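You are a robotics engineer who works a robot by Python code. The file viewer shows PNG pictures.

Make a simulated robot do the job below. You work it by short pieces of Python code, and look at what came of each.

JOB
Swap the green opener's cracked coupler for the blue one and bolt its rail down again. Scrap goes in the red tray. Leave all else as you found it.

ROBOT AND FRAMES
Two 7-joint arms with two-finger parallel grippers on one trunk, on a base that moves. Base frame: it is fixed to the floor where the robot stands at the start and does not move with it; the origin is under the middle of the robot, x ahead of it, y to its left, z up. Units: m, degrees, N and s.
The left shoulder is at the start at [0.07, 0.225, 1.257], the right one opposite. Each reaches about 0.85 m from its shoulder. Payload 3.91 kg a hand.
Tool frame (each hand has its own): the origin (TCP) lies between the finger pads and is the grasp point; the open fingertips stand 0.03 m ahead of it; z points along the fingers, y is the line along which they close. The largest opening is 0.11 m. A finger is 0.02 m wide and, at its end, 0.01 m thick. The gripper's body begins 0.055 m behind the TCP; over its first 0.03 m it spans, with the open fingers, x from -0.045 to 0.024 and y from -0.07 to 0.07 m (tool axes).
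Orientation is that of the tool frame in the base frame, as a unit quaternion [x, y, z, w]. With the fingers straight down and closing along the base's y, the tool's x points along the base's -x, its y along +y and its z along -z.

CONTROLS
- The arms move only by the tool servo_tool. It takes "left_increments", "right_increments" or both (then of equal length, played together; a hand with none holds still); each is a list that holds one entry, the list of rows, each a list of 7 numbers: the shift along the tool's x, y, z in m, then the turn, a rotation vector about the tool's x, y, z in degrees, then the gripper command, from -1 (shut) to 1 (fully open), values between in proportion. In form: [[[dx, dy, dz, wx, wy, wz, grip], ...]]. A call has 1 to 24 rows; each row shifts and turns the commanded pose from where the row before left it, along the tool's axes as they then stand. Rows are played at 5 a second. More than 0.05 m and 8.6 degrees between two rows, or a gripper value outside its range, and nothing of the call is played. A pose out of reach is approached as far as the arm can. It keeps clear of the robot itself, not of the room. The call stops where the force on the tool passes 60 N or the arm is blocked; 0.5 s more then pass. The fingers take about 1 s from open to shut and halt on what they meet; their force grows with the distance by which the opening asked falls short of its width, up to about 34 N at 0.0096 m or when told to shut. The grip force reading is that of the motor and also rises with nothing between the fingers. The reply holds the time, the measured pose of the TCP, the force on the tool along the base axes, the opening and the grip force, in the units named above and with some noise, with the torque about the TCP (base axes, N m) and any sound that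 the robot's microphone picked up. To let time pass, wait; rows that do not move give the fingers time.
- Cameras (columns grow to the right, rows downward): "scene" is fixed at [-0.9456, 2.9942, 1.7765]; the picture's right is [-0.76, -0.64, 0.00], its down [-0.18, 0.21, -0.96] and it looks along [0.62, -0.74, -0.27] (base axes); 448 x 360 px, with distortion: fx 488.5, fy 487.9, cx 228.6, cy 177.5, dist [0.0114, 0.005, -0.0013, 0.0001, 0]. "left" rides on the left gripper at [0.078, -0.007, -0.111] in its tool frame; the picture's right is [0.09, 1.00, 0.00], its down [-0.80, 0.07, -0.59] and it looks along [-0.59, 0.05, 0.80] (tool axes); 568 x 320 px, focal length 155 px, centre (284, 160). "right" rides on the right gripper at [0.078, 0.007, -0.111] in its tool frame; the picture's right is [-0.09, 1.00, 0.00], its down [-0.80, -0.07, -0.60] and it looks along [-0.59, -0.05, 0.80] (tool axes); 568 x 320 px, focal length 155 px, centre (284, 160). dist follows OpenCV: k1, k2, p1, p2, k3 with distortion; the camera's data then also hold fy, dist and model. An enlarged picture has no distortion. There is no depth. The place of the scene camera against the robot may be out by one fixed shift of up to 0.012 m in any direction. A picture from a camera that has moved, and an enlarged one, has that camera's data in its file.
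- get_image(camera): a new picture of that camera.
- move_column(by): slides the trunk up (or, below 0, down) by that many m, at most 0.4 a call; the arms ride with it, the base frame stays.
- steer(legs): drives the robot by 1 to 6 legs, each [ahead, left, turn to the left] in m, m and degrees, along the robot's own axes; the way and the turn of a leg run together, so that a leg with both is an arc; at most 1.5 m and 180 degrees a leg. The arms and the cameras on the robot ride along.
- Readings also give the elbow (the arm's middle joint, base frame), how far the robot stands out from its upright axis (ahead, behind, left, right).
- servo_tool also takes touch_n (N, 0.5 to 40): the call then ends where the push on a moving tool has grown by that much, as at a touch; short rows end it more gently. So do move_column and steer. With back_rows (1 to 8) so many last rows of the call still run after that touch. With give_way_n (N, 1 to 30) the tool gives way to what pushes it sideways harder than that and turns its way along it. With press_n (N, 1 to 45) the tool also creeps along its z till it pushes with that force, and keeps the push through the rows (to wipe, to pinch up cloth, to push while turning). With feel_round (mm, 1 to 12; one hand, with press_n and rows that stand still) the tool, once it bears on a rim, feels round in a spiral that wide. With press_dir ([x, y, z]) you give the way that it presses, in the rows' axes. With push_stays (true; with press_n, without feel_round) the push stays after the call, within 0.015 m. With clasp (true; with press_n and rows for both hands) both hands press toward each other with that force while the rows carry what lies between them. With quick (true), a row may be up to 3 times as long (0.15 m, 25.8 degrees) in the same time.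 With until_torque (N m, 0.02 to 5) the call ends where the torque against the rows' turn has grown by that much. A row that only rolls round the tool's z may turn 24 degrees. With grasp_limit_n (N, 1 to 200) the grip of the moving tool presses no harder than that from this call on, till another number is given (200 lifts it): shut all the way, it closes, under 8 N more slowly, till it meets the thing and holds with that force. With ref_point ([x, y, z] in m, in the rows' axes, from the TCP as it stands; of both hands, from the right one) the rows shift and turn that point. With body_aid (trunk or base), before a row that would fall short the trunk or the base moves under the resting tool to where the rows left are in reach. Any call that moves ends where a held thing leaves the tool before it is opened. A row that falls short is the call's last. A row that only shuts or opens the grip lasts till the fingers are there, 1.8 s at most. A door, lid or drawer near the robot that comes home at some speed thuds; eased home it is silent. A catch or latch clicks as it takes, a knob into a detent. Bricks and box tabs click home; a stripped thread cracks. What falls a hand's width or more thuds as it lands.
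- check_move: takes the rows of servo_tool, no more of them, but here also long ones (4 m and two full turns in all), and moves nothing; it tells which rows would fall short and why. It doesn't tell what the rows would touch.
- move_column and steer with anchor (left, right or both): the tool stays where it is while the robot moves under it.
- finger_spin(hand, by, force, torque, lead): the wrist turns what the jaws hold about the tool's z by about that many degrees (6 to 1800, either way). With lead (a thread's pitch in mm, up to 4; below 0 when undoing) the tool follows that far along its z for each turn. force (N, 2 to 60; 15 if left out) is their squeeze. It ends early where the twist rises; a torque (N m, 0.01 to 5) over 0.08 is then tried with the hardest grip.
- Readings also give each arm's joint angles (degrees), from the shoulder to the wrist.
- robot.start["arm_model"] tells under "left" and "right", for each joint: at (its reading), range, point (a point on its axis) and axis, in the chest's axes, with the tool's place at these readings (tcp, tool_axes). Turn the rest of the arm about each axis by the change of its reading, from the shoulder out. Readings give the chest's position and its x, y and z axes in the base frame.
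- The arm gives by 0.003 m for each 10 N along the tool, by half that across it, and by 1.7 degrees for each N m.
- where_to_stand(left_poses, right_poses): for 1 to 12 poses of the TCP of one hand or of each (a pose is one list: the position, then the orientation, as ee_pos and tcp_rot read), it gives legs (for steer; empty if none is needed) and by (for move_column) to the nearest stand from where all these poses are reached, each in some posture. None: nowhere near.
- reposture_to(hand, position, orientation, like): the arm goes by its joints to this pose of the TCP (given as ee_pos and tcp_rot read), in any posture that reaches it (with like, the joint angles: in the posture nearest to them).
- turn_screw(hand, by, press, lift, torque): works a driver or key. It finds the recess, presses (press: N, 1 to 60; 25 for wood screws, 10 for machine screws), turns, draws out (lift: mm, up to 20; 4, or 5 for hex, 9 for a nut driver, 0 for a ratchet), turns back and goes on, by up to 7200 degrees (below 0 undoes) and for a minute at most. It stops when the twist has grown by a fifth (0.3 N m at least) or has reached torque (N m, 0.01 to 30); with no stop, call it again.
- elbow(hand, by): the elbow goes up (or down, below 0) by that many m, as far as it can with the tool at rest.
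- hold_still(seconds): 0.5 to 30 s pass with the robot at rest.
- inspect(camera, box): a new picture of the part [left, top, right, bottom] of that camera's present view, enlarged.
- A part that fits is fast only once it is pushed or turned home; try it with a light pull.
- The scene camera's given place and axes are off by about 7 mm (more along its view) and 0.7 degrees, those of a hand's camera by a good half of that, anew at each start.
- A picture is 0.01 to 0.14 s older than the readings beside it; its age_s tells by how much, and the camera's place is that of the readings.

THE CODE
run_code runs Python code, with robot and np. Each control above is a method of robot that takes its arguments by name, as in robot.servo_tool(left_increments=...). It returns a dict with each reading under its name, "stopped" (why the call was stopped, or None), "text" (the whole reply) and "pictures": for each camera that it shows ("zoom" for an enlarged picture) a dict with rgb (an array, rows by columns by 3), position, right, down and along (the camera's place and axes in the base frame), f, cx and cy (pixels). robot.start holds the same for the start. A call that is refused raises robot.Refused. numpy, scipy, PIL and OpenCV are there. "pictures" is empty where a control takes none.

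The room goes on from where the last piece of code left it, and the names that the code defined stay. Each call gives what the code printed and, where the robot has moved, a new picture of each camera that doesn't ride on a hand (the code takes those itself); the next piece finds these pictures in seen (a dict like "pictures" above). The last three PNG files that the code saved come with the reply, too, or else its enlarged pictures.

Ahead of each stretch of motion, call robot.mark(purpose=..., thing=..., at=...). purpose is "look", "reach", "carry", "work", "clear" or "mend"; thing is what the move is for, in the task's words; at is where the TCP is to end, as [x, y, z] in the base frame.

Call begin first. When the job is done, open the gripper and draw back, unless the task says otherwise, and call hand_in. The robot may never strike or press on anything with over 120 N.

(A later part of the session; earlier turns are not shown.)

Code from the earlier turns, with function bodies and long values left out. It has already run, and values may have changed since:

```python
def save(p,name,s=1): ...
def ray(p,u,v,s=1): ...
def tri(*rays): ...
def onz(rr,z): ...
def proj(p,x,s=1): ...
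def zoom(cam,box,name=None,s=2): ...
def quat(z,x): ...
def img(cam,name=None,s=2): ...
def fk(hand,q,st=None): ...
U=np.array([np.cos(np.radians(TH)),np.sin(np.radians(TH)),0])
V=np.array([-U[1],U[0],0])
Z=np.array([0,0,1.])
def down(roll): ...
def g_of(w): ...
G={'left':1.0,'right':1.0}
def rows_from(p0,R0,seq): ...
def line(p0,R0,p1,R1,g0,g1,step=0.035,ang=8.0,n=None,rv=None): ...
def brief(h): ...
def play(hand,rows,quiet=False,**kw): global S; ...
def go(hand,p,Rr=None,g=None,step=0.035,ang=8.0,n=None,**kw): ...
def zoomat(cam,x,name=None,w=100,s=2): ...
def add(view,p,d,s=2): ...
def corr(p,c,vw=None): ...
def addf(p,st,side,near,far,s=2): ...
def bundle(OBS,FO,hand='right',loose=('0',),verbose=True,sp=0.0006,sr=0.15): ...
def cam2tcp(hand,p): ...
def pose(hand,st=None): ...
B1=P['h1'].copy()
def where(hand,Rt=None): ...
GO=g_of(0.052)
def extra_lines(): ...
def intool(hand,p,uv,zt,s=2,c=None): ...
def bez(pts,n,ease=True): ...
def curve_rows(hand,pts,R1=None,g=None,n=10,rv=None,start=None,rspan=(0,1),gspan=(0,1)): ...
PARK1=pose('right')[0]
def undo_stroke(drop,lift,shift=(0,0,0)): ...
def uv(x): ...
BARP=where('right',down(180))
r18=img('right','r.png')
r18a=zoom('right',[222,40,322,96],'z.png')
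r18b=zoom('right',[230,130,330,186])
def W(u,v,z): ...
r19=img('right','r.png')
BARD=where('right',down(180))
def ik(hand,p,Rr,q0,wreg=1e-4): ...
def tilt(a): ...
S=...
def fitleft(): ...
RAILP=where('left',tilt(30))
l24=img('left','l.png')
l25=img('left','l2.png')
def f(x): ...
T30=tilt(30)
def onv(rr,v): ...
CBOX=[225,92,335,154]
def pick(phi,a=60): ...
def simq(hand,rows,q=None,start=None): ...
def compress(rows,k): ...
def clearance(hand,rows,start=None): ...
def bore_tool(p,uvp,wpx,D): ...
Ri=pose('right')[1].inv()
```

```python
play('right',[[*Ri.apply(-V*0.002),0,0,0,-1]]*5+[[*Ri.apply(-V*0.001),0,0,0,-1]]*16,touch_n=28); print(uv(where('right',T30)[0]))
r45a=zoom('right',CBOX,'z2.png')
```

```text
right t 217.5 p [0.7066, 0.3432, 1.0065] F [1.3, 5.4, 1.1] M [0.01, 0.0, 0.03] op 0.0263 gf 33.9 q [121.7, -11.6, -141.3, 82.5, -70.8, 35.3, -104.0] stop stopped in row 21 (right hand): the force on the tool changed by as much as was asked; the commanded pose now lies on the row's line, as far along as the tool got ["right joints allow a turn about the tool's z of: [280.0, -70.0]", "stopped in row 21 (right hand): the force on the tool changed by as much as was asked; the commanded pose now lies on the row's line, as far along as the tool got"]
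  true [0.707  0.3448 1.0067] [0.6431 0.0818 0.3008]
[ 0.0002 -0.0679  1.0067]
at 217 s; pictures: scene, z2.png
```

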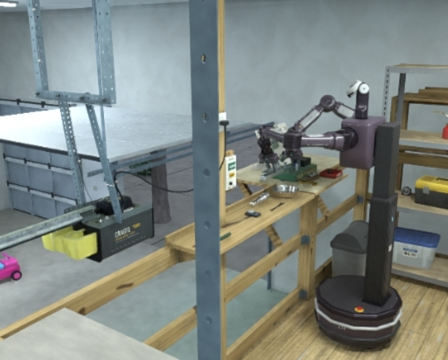

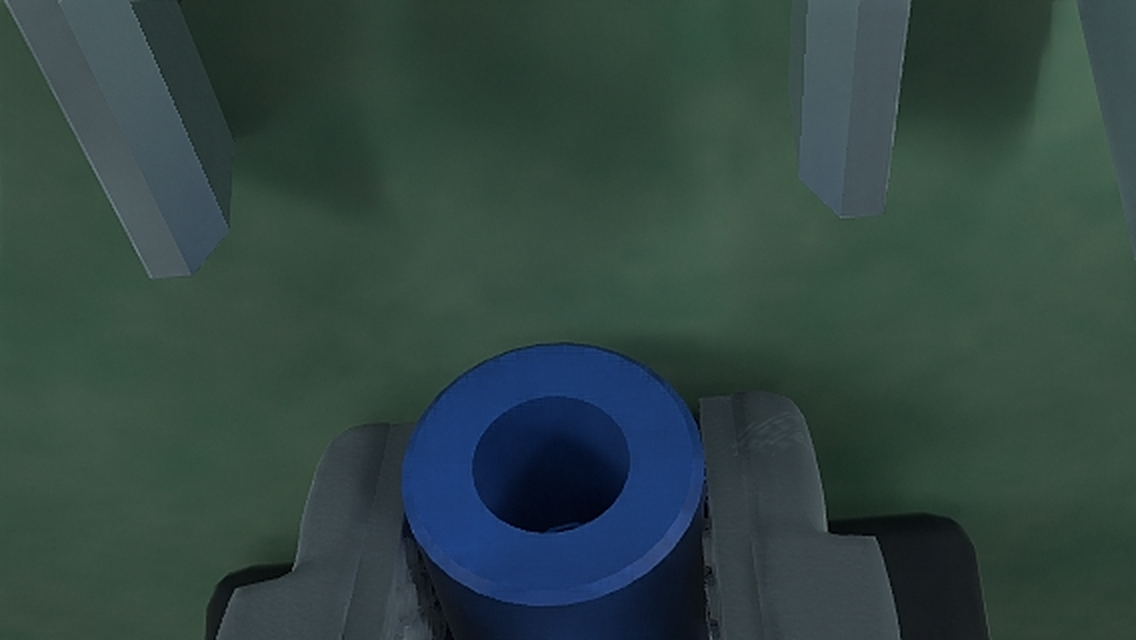

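```python
RW2=W(-0.11,-0.115,1.06)
robot.mark(purpose='clear',thing='blue coupler',at=list(RW2))
play('right',[[0,0,0,0,0,0,g_of(0.04)]],quiet=True)
r46a=zoom('right',CBOX)
p,R0=pose('right')
rows=curve_rows('right',[p-R0.apply([0,0,0.04])+[0,0,0.03],p+[0,0,0.10],RW2],down(90),g_of(0.046),n=12,rspan=(0.25,1),gspan=(0.4,1))
print(clearance('right',rows[1:],start=(p+R0.apply(rows[0][:3]),R0)))
play('right',rows); where('right',down(90))
robot.mark(purpose='carry',thing='rail',at=list(RAILP[0]+0.025*V))
tgt=RAILP[0]+0.026*V+0.002*Z
play('left',curve_rows('left',[tgt+0.035*V+0.013*Z,tgt+0.012*V+0.012*Z,tgt],RAILP[1],n=14))
print(uv(where('left',RAILP[1])[0]),uv(RAILP[0]))
r47a=zoomat('right',W(0,-0.06,0.987),'z.png',w=95); l47=img('left')
save({'rgb':(np.asarray(l47['rgb']).astype(float)+np.asarray(l25['rgb']))/2},'mix.png',2)
```

```text
{'green': (0.028, 0, 1), 'motor': (0.013, 0, 2), 'post1': (0.048, 0, 8), 'post2': (0.048, 0, 7), 'bolts': (0.063, 10, 1), 'table': (0.074, 0, 1), 'card': (0.081, 0, 7)}
right t 222.4 p [0.6037, 0.2834, 1.0605] F [0.0, -0.7, -0.1] M [0.0, -0.02, 0.0] op 0.0464 gf 0.1 q [135.2, 35.4, -128.1, 123.8, -63.1, 24.7, -98.2] stop None ["right joints allow a turn about the tool's z of: [270.0, -80.0]"]
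  true [0.6024 0.2852 1.0591] [-0.3043  0.2513  0.0141]
left t 225.6 p [0.6906, 0.4961, 1.0323] F [0.2, 0.3, -5.5] M [0.06, -0.02, -0.02] op 0.0297 gf 33.5 q [93.3, 40.5, -92.8, 97.9, -62.7, 17.3, 62.4] stop None ["left joints allow a turn about the tool's z of: [260.0, -110.0]"]
  true [0.6916 0.4967 1.0338] [-0.0594  0.0748 -0.0638]
[0.     0.0848 1.0338] [0.0011 0.0592 1.0305]
at 226 s; pictures: scene, z.png, mix.png
```

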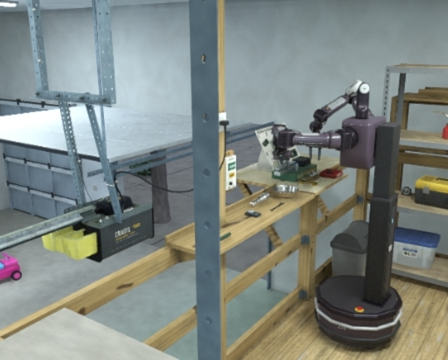

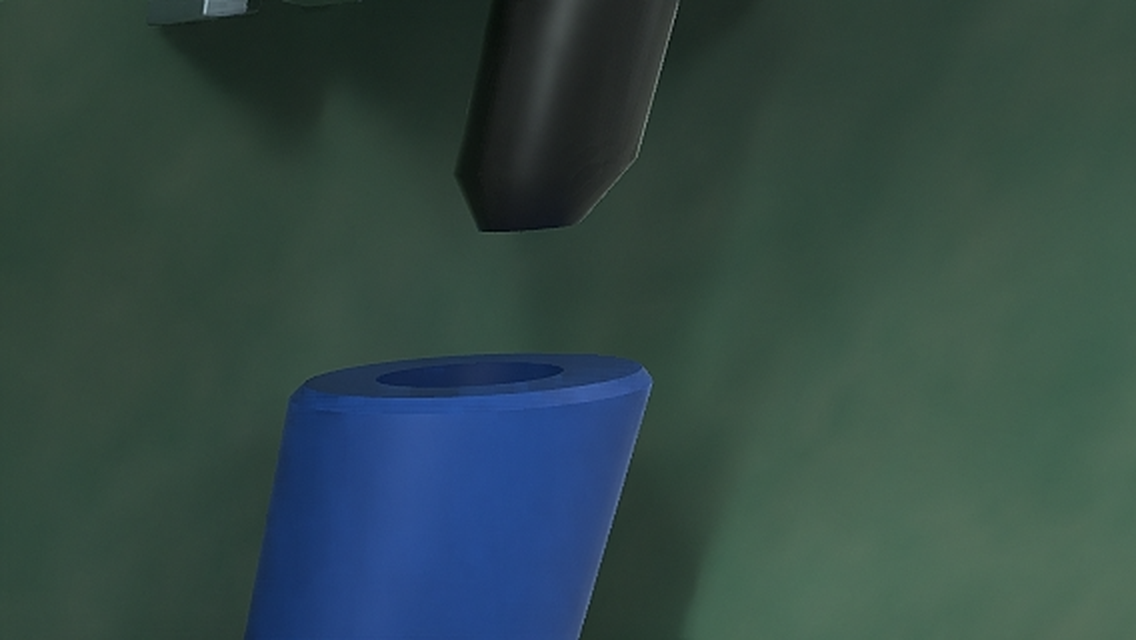

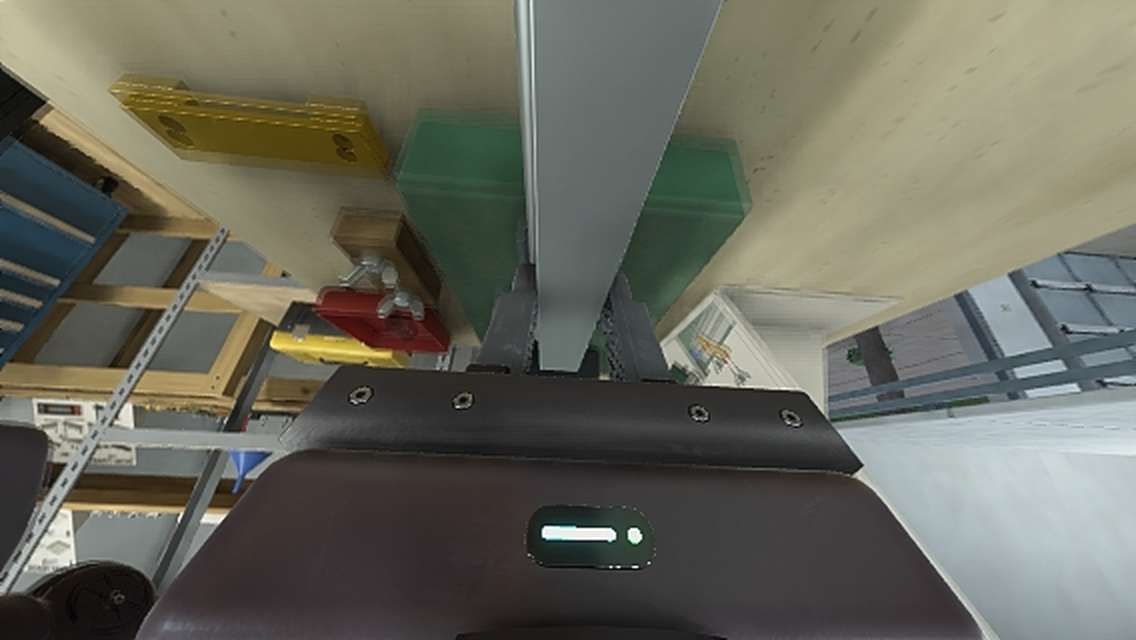

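```python
robot.mark(purpose='work',thing='rail',at=list(RAILP[0]))
Li=pose('left')[1].inv()
play('left',[[*Li.apply(-V*0.002-Z*0.00125+U*0.0002),0,0,0,-1]]*3+[[*Li.apply(-V*0.002),0,0,0,-1]]*8+[[*Li.apply(-V*0.0013),0,0,0,-1]]*13,touch_n=20)
print(uv(where('left',RAILP[1])[0]),uv(RAILP[0]))
r48a=zoomat('right',W(0,-0.072,0.99),'z.png',w=130); l48=img('left')
save({'rgb':(np.asarray(l48['rgb']).astype(float)+np.asarray(l24['rgb']))/2},'mix.png',2)
```

```text
left t 231.2 p [0.6955, 0.4684, 1.0297] F [-3.7, 6.1, 0.2] M [-0.05, 0.01, 0.04] op 0.0297 gf 34.1 q [92.5, 35.7, -92.1, 95.4, -62.8, 16.0, 64.3] stop stopped in row 24 (left hand): the force on the tool changed by as much as was asked; the commanded pose now lies on the row's line, as far along as the tool got ["left joints allow a turn about the tool's z of: [260.0, -110.0]", "stopped in row 24 (left hand): the force on the tool changed by as much as was asked; the commanded pose now lies on the row's line, as far along as the tool got"]
  true [0.6945 0.469  1.031 ] [ 0.1     0.2232 -0.0798]
[0.0002 0.0569 1.031 ] [0.0011 0.0592 1.0305]
at 231 s; pictures: scene, z.png, mix.png
```

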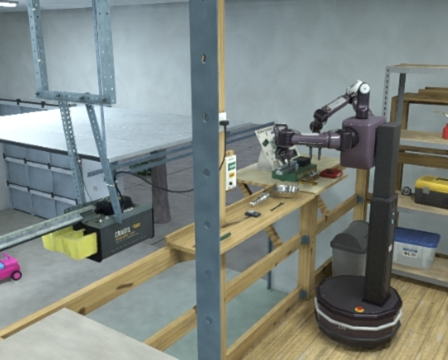

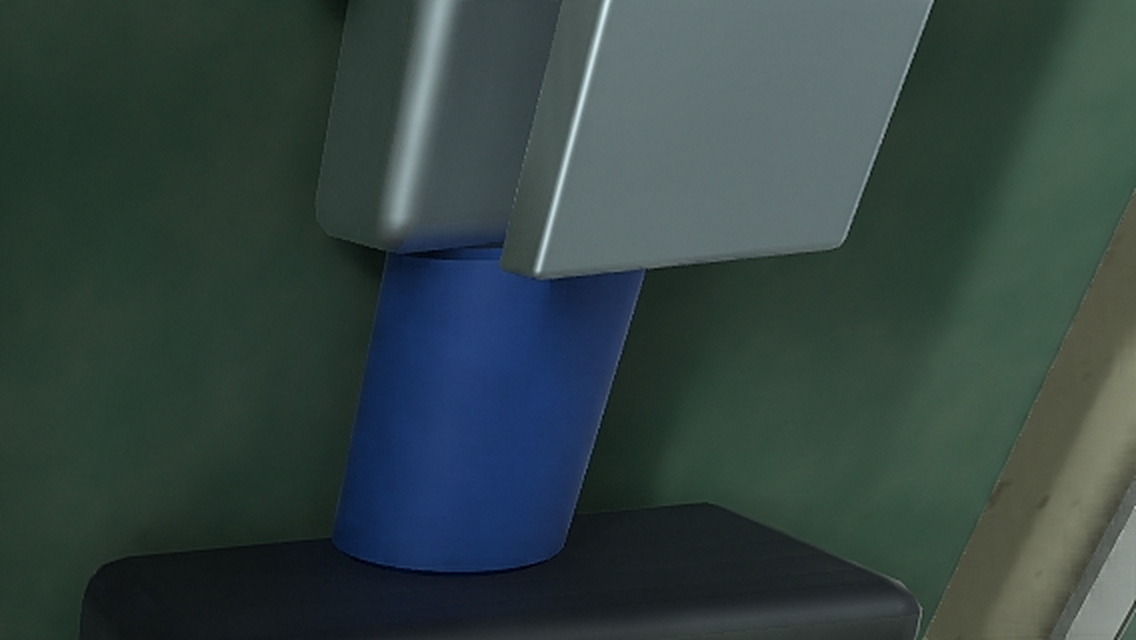

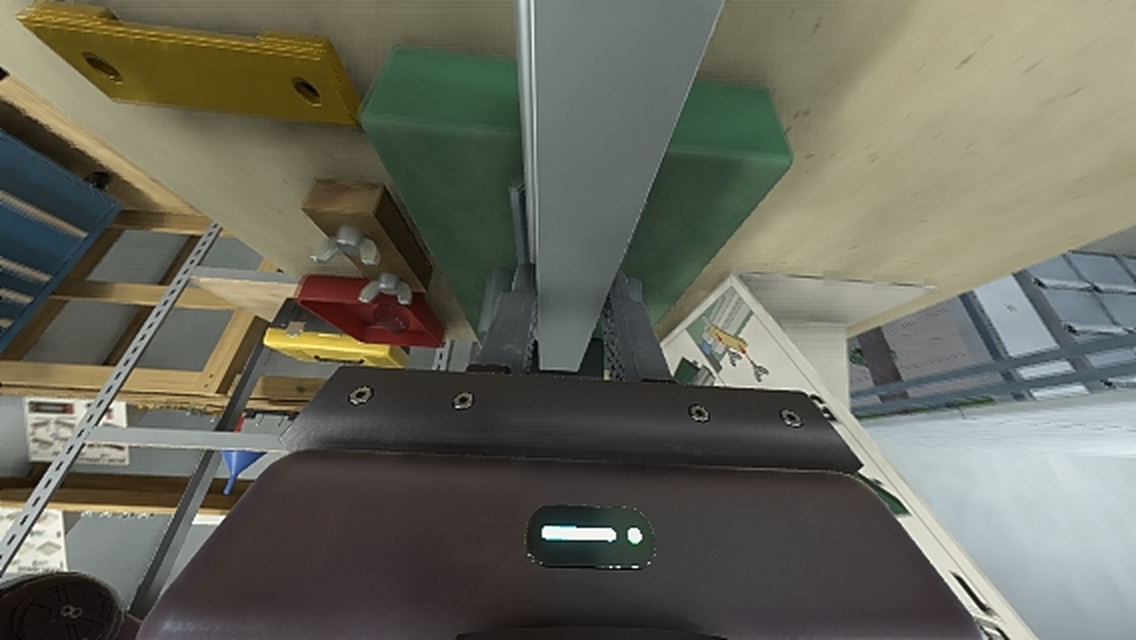

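```python
LR=W(-0.07,0.38,1.14)
robot.mark(purpose='clear',thing='rail',at=list(LR))
play('left',[[0,0,0,0,0,0,g_of(0.05)]],quiet=True)
r49a=zoomat('right',W(0,-0.072,0.99),'z2.png',w=130)
pl,RL=pose('left'); p,R0=pose('right')
rl=curve_rows('left',[pl-RL.apply([0,0,0.12]),LR],tilt(20),g_of(0.08),n=14,rspan=(0.2,1),gspan=(0.2,1))
pre=BARD[0]+[0,0,0.028]
rr=curve_rows('right',[pre+[0.01,-0.05,0.10],pre+[0,0,0.06],pre],BARD[1],g_of(0.046),n=15,rspan=(0,0.9))
rr=[[0,0,0,0,0,0,G['right']]]*3+rr; rl=rl+[[0,0,0,0,0,0,rl[-1][6]]]*4
cl=clearance('right',rr);print(cl)
t=robot.check_move(right_increments=[rr],left_increments=[rl])['text'];print(t)
assert 'every row' in t and min(v[0] for k,v in cl.items())>0.015
robot.mark(purpose='reach',thing='yellow clamp bar',at=list(BARD[0]))
S=robot.servo_tool(right_increments=[rr],left_increments=[rl]);G['left']=rl[-1][6];G['right']=rr[-1][6]
brief('left');brief('right');where('right',BARD[1])
r50=img('right','r.png'); r50a=zoom('right',[160,40,400,175],'z.png')
```

```text
{'green': (0.06, 2, 0), 'motor': (0.03, 0, 0), 'post1': (0.078, 7, 0), 'post2': (0.143, 0, 0), 'bolts': (0.031, 14, 0), 'table': (0.03, 17, 2), 'card': (0.19, 0, 7)}
every row is in reach
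left t 238.5 p [0.5946, 0.7819, 1.1373] F [0.1, 0.7, 0.7] M [0.01, 0.0, -0.06] op 0.0799 gf 0.1 q [149.4, 68.1, -138.5, 101.9, -84.1, 37.8, 29.6] stop None ["left joints allow a turn about the tool's z of: [200.0, -140.0]", "right joints allow a turn about the tool's z of: [150.0, -200.0]"]
right t 238.5 p [0.495, 0.481, 0.985] F [0.0, -0.2, -0.5] M [0.04, 0.0, 0.06] op 0.0464 gf 0.1 q [111.8, -0.1, -108.5, 114.0, -64.5, 12.0, 23.2] stop None ["left joints allow a turn about the tool's z of: [200.0, -140.0]", "right joints allow a turn about the tool's z of: [150.0, -200.0]"]
  true [0.4964 0.4804 0.9832] [-0.0806 -0.2665  0.1865]
at 239 s; pictures: scene, z2.png, r.png, z.png
```

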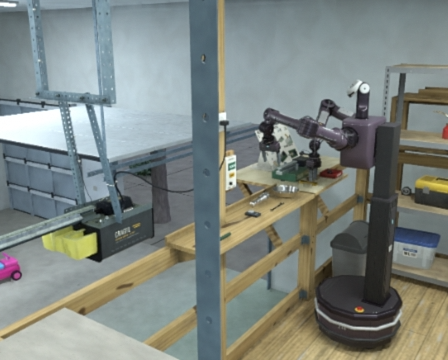

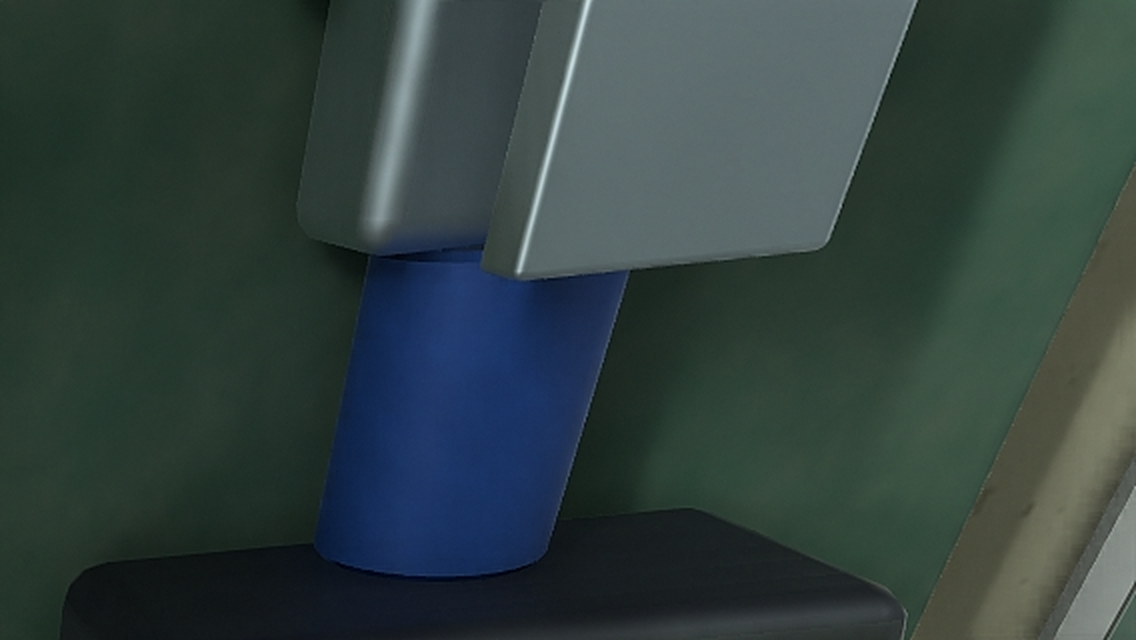

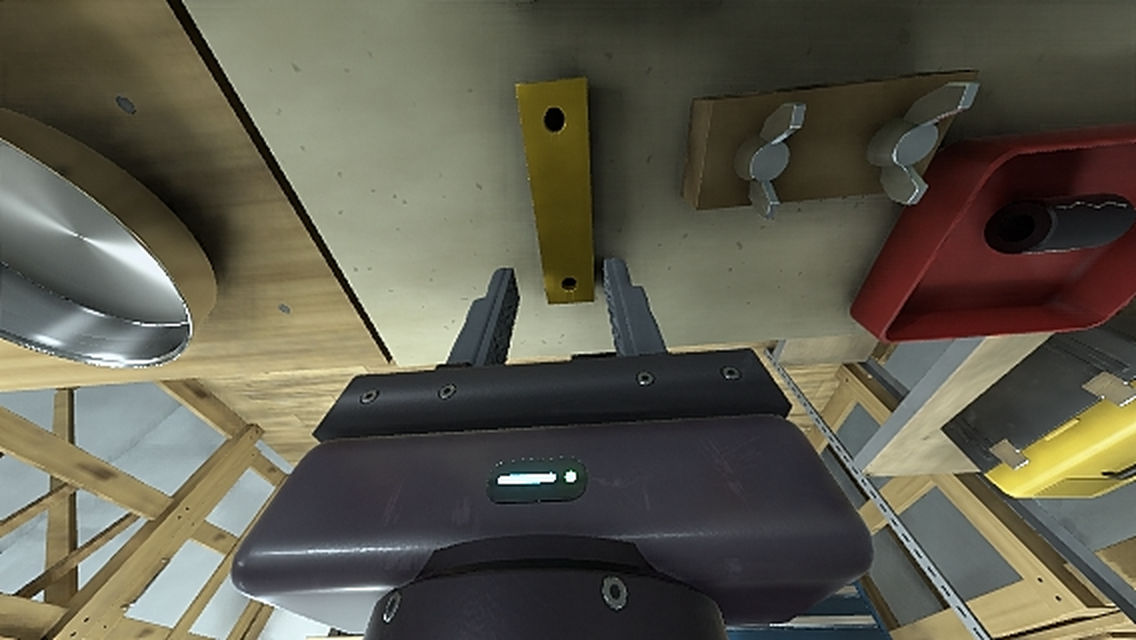

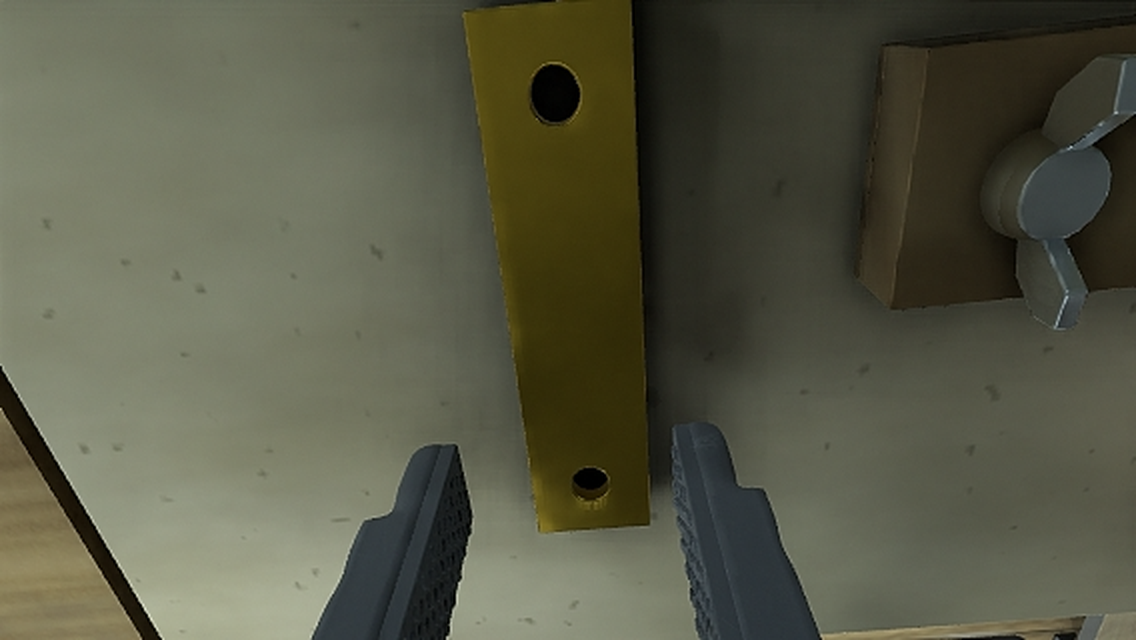

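```python
ref=[intool('right',r18,(562,309),0.0175),intool('right',r18a,(543,217),0.0175)];print(ref,np.linalg.norm(ref[1]-ref[0]))
zt=0.9832-0.9552+0.0175
h=intool('right',r50a,(590,484),zt);h2=intool('right',r50a,(555,94),zt); print(h,h2,np.linalg.norm(h2-h))
ang=np.degrees(np.arctan2((h2-h)[1],(h2-h)[0]))-np.degrees(np.arctan2((ref[1]-ref[0])[1],(ref[1]-ref[0])[0]));print(ang)
d=h-ref[0]; g=G['right']
play('right',[[d[0]/2,d[1]/2,0.009,0,0,ang/2,g]]*2+[[0,0,0.006,0,0,0,g],[0,0,0.003,0,0,0,g],[0,0,0,0,0,0,g_of(0.04)],[0,0,0,0,0,0,-1]])
where('right',BARD[1])
r51=img('right'); r51a=zoom('right',[222,40,322,96],'z.png'); r51b=zoom('right',[230,130,330,186])
save({'rgb':(np.asarray(r51b['rgb']).astype(float)+np.asarray(r18b['rgb']))/2},'mix.png',2)
```

```text
[array([-0.0102, -0.    ,  0.0175]), array([0.0734, 0.0005, 0.0175])] 0.08359688976304731
[-0.0123  0.0038  0.0455] [0.0704 0.0047 0.0455] 0.08275833486778121
0.2372413356035108
right t 240.7 p [0.4933, 0.4771, 0.9577] F [-1.6, -1.0, 0.0] M [0.01, -0.03, -0.02] op 0.03 gf 34.1 q [109.8, -1.3, -111.8, 113.6, -62.2, 9.0, 23.8] stop None ["right joints allow a turn about the tool's z of: [150.0, -180.0]"]
  true [0.4931 0.4784 0.9577] [-0.1881 -0.0879 -0.3512]
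at 241 s; pictures: scene, z.png, mix.png
```

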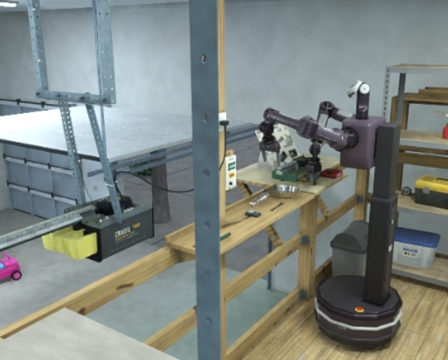

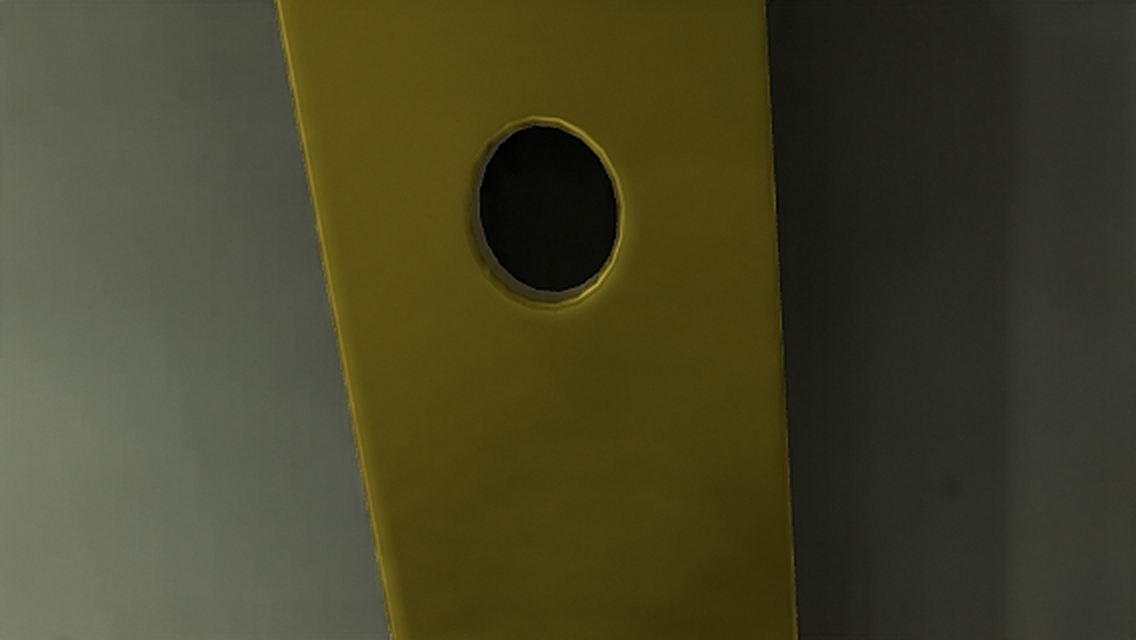

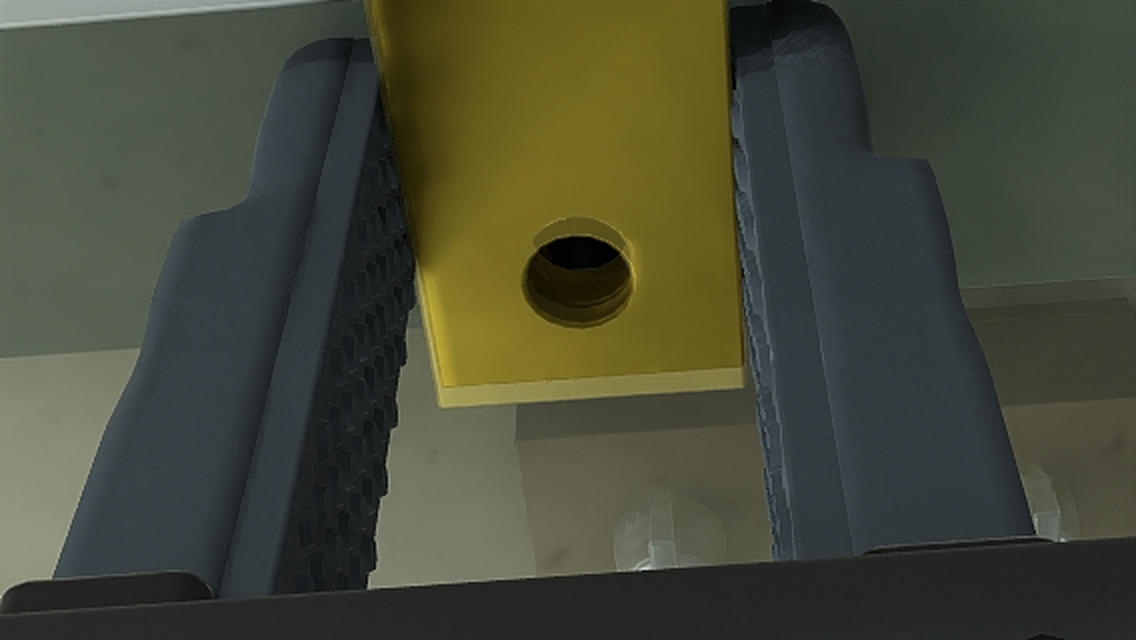

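```python
p19,R19=cam2tcp('right',r19);print(p19,(R19*down(180).inv()).as_rotvec(degrees=True))
robot.mark(purpose='carry',thing='yellow clamp bar',at=list(BARP[0]+[0,0,0.003]))
p,R0=pose('right'); tgt=np.array([0.6675,0.4088,1.0595])
rows=curve_rows('right',[p+[0,0,0.13],p+[0.02,0,0.16],tgt+[0,0,0.05],tgt],down(180),n=14)
play('right',rows); where('right',down(180))
r52=img('right','r.png'); r52a=zoom('right',[222,40,322,96],'z.png'); r52b=zoom('right',[230,130,330,186])
save({'rgb':(np.asarray(r52['rgb']).astype(float)+np.asarray(r19['rgb']))/2},'mix.png',2)
```

```text
[0.6673 0.41   1.059 ] [-0.148  -0.0211  0.3858]
right t 244.1 p [0.6671, 0.4089, 1.0584] F [1.1, -0.8, -2.4] M [-0.06, 0.06, 0.01] op 0.0299 gf 33.5 q [122.0, 13.0, -118.0, 96.5, -66.3, 28.3, -8.4] stop None ["right joints allow a turn about the tool's z of: [180.0, -180.0]"]
  true [0.668  0.4087 1.0587] [ 0.0427 -0.1856 -0.0393]
at 244 s; pictures: scene, r.png, z.png, mix.png
```

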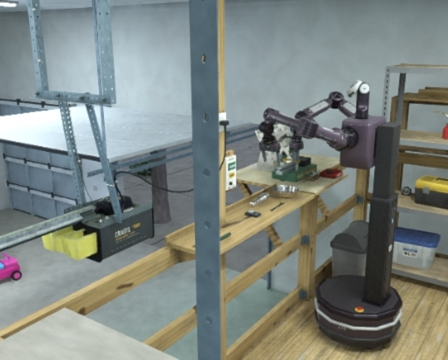

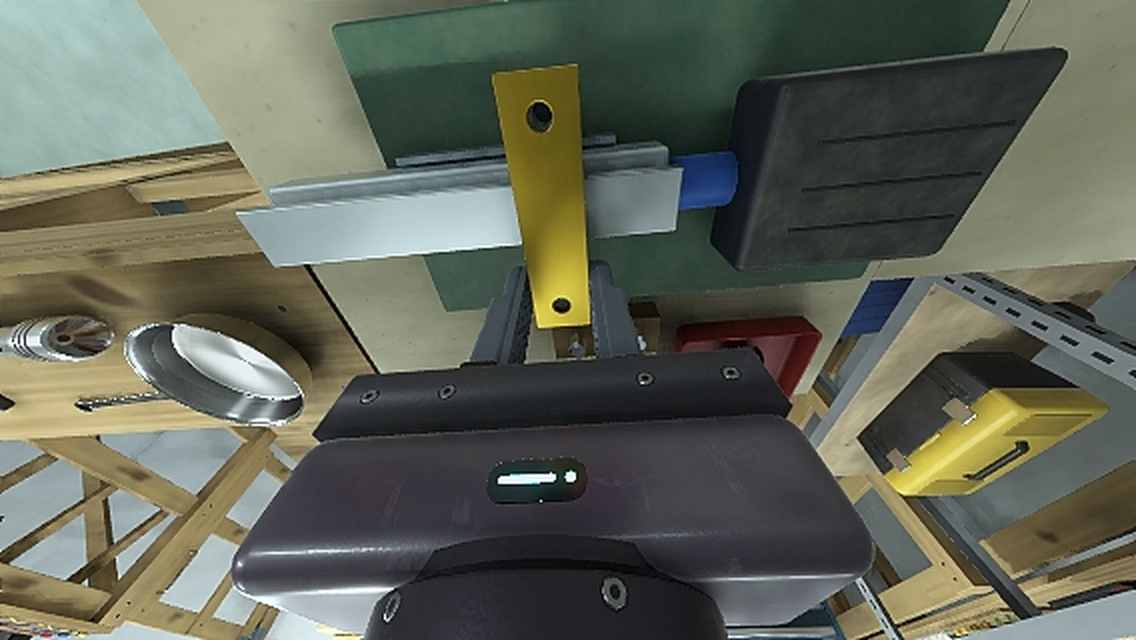

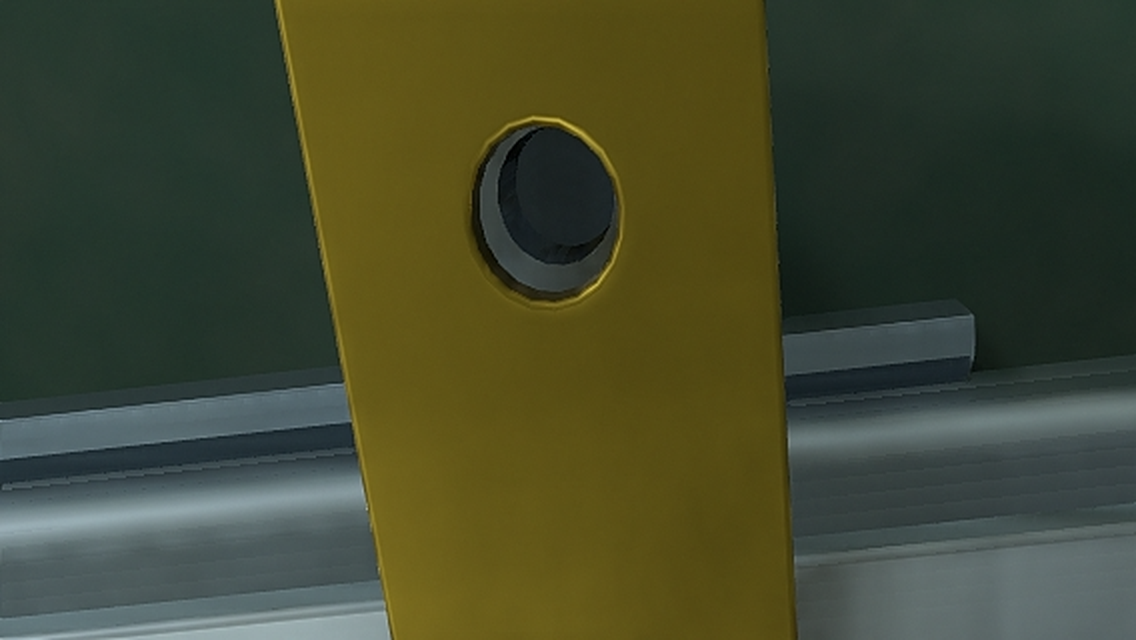

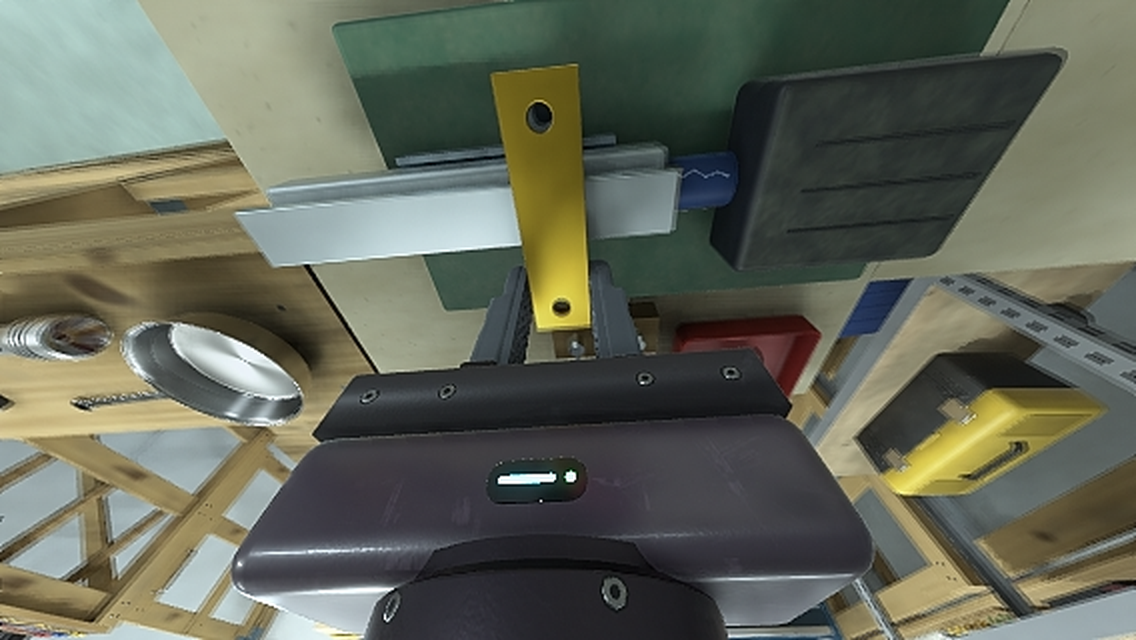

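```python
hb=intool('right',r52a,(546,212),0.0205); hp=intool('right',r52a,(556,192),1.0587-1.018); print(hb,hp,hp-hb)
e=hp-hb
ang=-0.2
dy=e[1]-np.radians(ang)*0.073
play('right',[[e[0],dy,0.002,0,0,ang,-1]]+[[0,0,0.002,0,0,0,-1]]*4+[[0,0,0.0012,0,0,0,-1]]*9,touch_n=8)
where('right',down(180))
r53a=zoom('right',[222,40,322,96],'z.png'); r53b=zoom('right',[230,130,330,186],'z2.png'); l53=zoomat('left',W(0,0,1.01),'z3.png',w=95)
```

```text
[0.0735 0.0005 0.0205] [ 0.0734 -0.0001  0.0407] [-0.0001 -0.0007  0.0202]
right t 247.0 p [0.6668, 0.4077, 1.0462] F [-0.1, 0.2, -0.7] M [0.0, 0.0, 0.0] op 0.0299 gf 33.8 q [120.5, 12.9, -118.5, 96.7, -65.4, 26.5, -8.4] stop stopped in row 12 (right hand): the force on the tool changed by as much as was asked; the commanded pose now lies on the row's line, as far along as the tool got ["right joints allow a turn about the tool's z of: [180.0, -180.0]", "stopped in row 12 (right hand): the force on the tool changed by as much as was asked; the commanded pose now lies on the row's line, as far along as the tool got"]
  true [0.6684 0.4098 1.0458] [ 0.1009 -0.4897  0.3981]
at 247 s; pictures: scene, z.png, z2.png, z3.png
```

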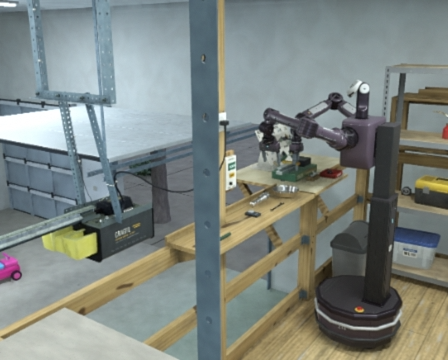

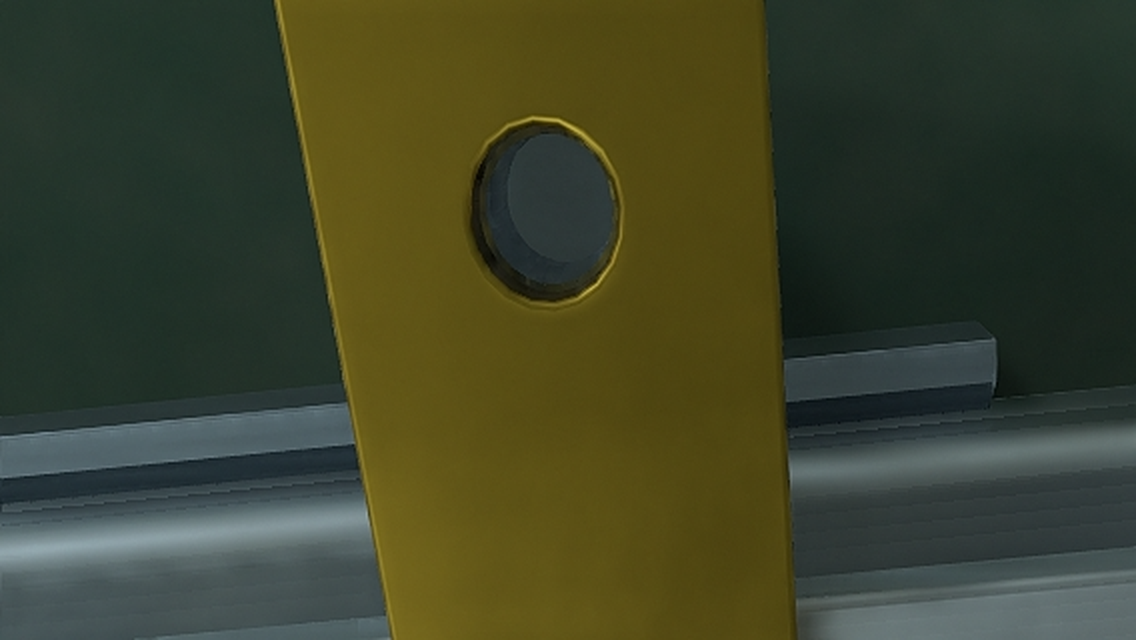

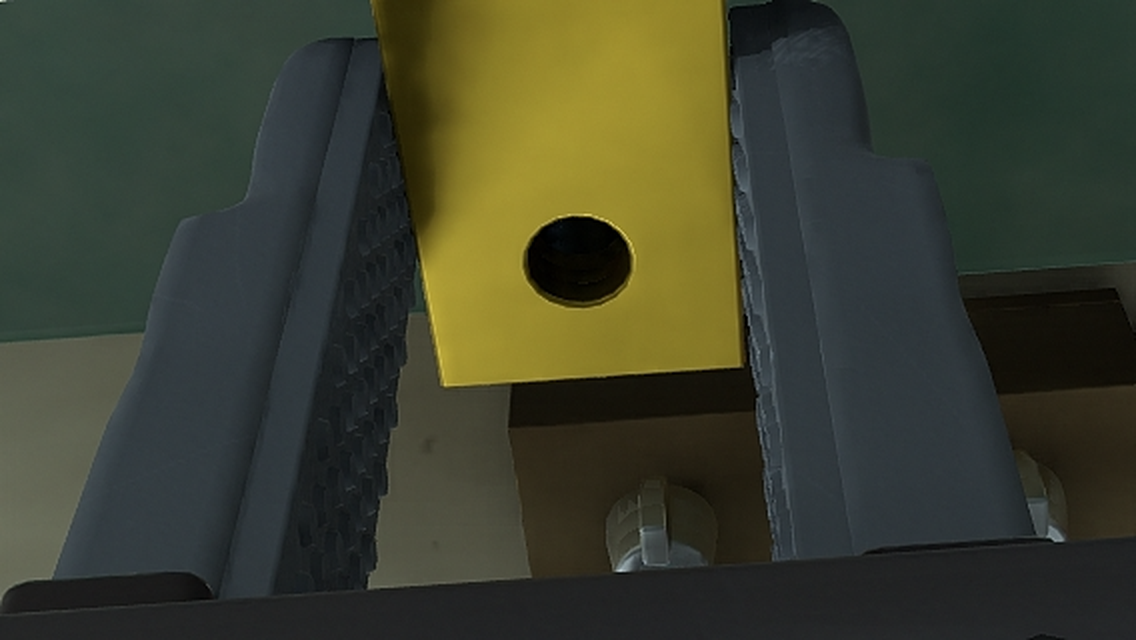

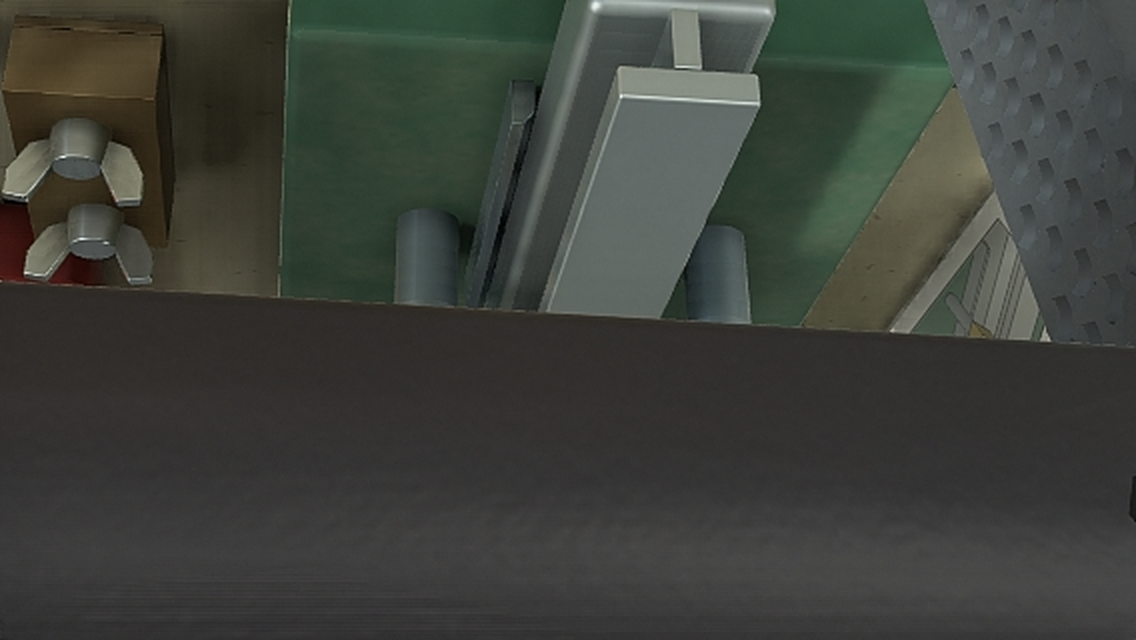

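```python
robot.mark(purpose='clear',thing='yellow clamp bar',at=[0.668,0.409,1.08])
play('right',[[0,0,0,0,0,0,g_of(0.046)]],quiet=True)
r54a=zoom('right',[222,40,322,96],'z2.png')
robot.mark(purpose='reach',thing='near wing bolt',at=list(PARK1))
p,R0=pose('right'); pre=PARK1+[0,0,0.027]
rows=curve_rows('right',[p+[0,0,0.06],p+[-0.01,0,0.07],pre+[0,0,0.09],pre],down(90),GO,n=15,rspan=(0.2,1),gspan=(0.2,1))
play('right',rows); where('right',down(90))
r55a=zoomat('right',[PARK1[0],PARK1[1],0.9604],'z.png',w=100)
```

```text
right t 251.2 p [0.554, 0.3979, 1.0107] F [0.3, 0.3, 0.4] M [-0.03, 0.02, -0.03] op 0.0516 gf 0.0 q [127.4, 12.9, -123.1, 120.8, -51.9, 20.1, -76.0] stop None ["right joints allow a turn about the tool's z of: [250.0, -110.0]"]
  true [0.5556 0.3977 1.0107] [ 0.0334  0.1143 -0.2912]
at 251 s; pictures: scene, z2.png, z.png
```

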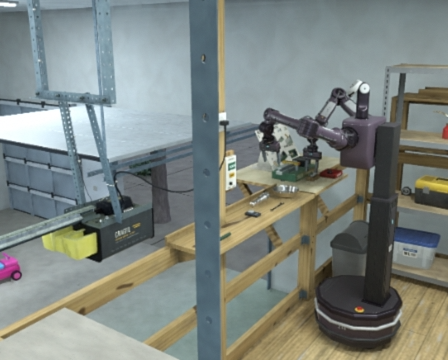

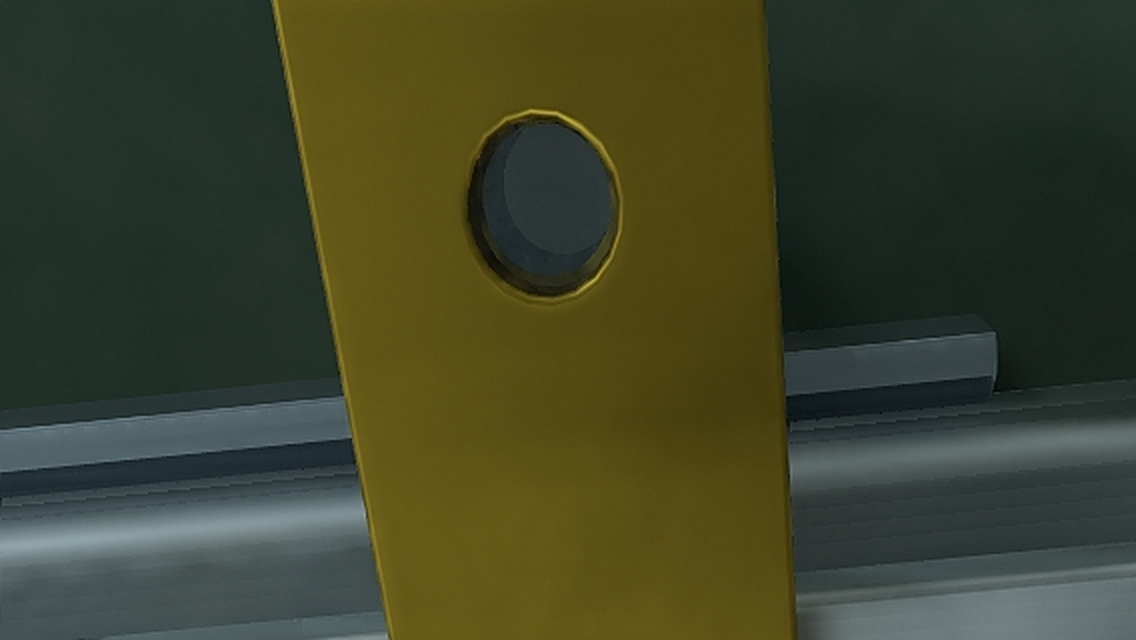

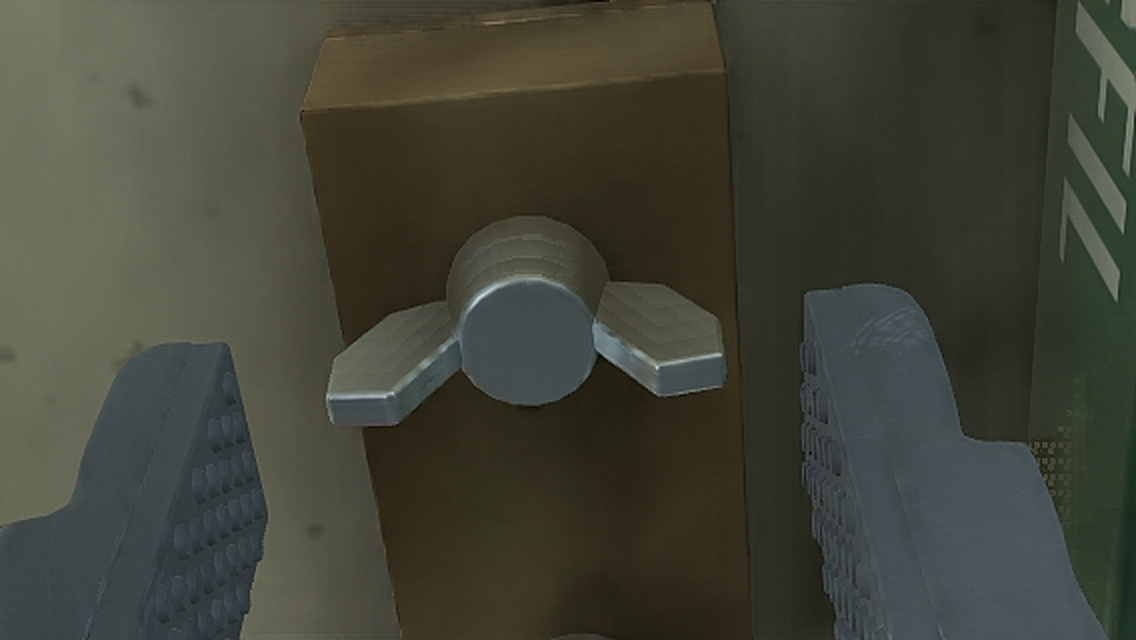

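```python
h=intool('right',r55a,(527,341),1.0107-0.9605);print(h)
play('right',[[h[0]/2,h[1]/2,0.009,0,0,-0.2,GO]]*2+[[0,0,0.0085,0,0,0,GO],[0,0,0,0,0,0,g_of(0.047)],[0,0,0,0,0,0,-1]])
p,R0=where('right',down(90))
assert abs(S['right_opening']-0.0386)<0.002
ZH=p[2]-0.9605
robot.mark(purpose='carry',thing='near wing bolt',at=[B1[0],B1[1],1.065])
play('right',[[0,0,-0.004,0,0,0,-1]]+[[0,0,-0.007,0,0,0,-1]]*3+curve_rows('right',[p+[0,0,0.125],[B1[0]-0.03,B1[1],1.125],[B1[0],B1[1],1.11],[B1[0],B1[1],1.024+ZH+0.030+0.006]],down(90),n=10,start=(p+R0.apply([0,0,-0.025]),R0)))
where('right',down(90)); print(ZH)
BBOX=[232,102,327,156]
r56a=zoom('right',BBOX,'z.png')
```

```text
[-0.0033 -0.0004  0.0502]
right t 253.6 p [0.5569, 0.3943, 0.9837] F [0.2, -0.6, -0.1] M [0.03, 0.01, -0.07] op 0.0389 gf 33.7 q [124.0, 12.0, -125.5, 120.0, -50.5, 16.5, -77.3] stop None ["right joints allow a turn about the tool's z of: [260.0, -110.0]"]
  true [0.5562 0.3955 0.9833] [0.0427 0.4068 0.3841]
right t 256.8 p [0.6571, 0.4056, 1.0848] F [0.8, -1.1, 0.2] M [0.01, -0.03, -0.03] op 0.0389 gf 34.2 q [132.6, 10.8, -125.5, 100.9, -56.5, 35.9, -92.4] stop None ["right joints allow a turn about the tool's z of: [270.0, -90.0]"]
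  true [0.6572 0.4061 1.0849] [ 0.0228 -0.1434 -0.1557]
0.02283636021680746
at 257 s; pictures: scene, z.png
```

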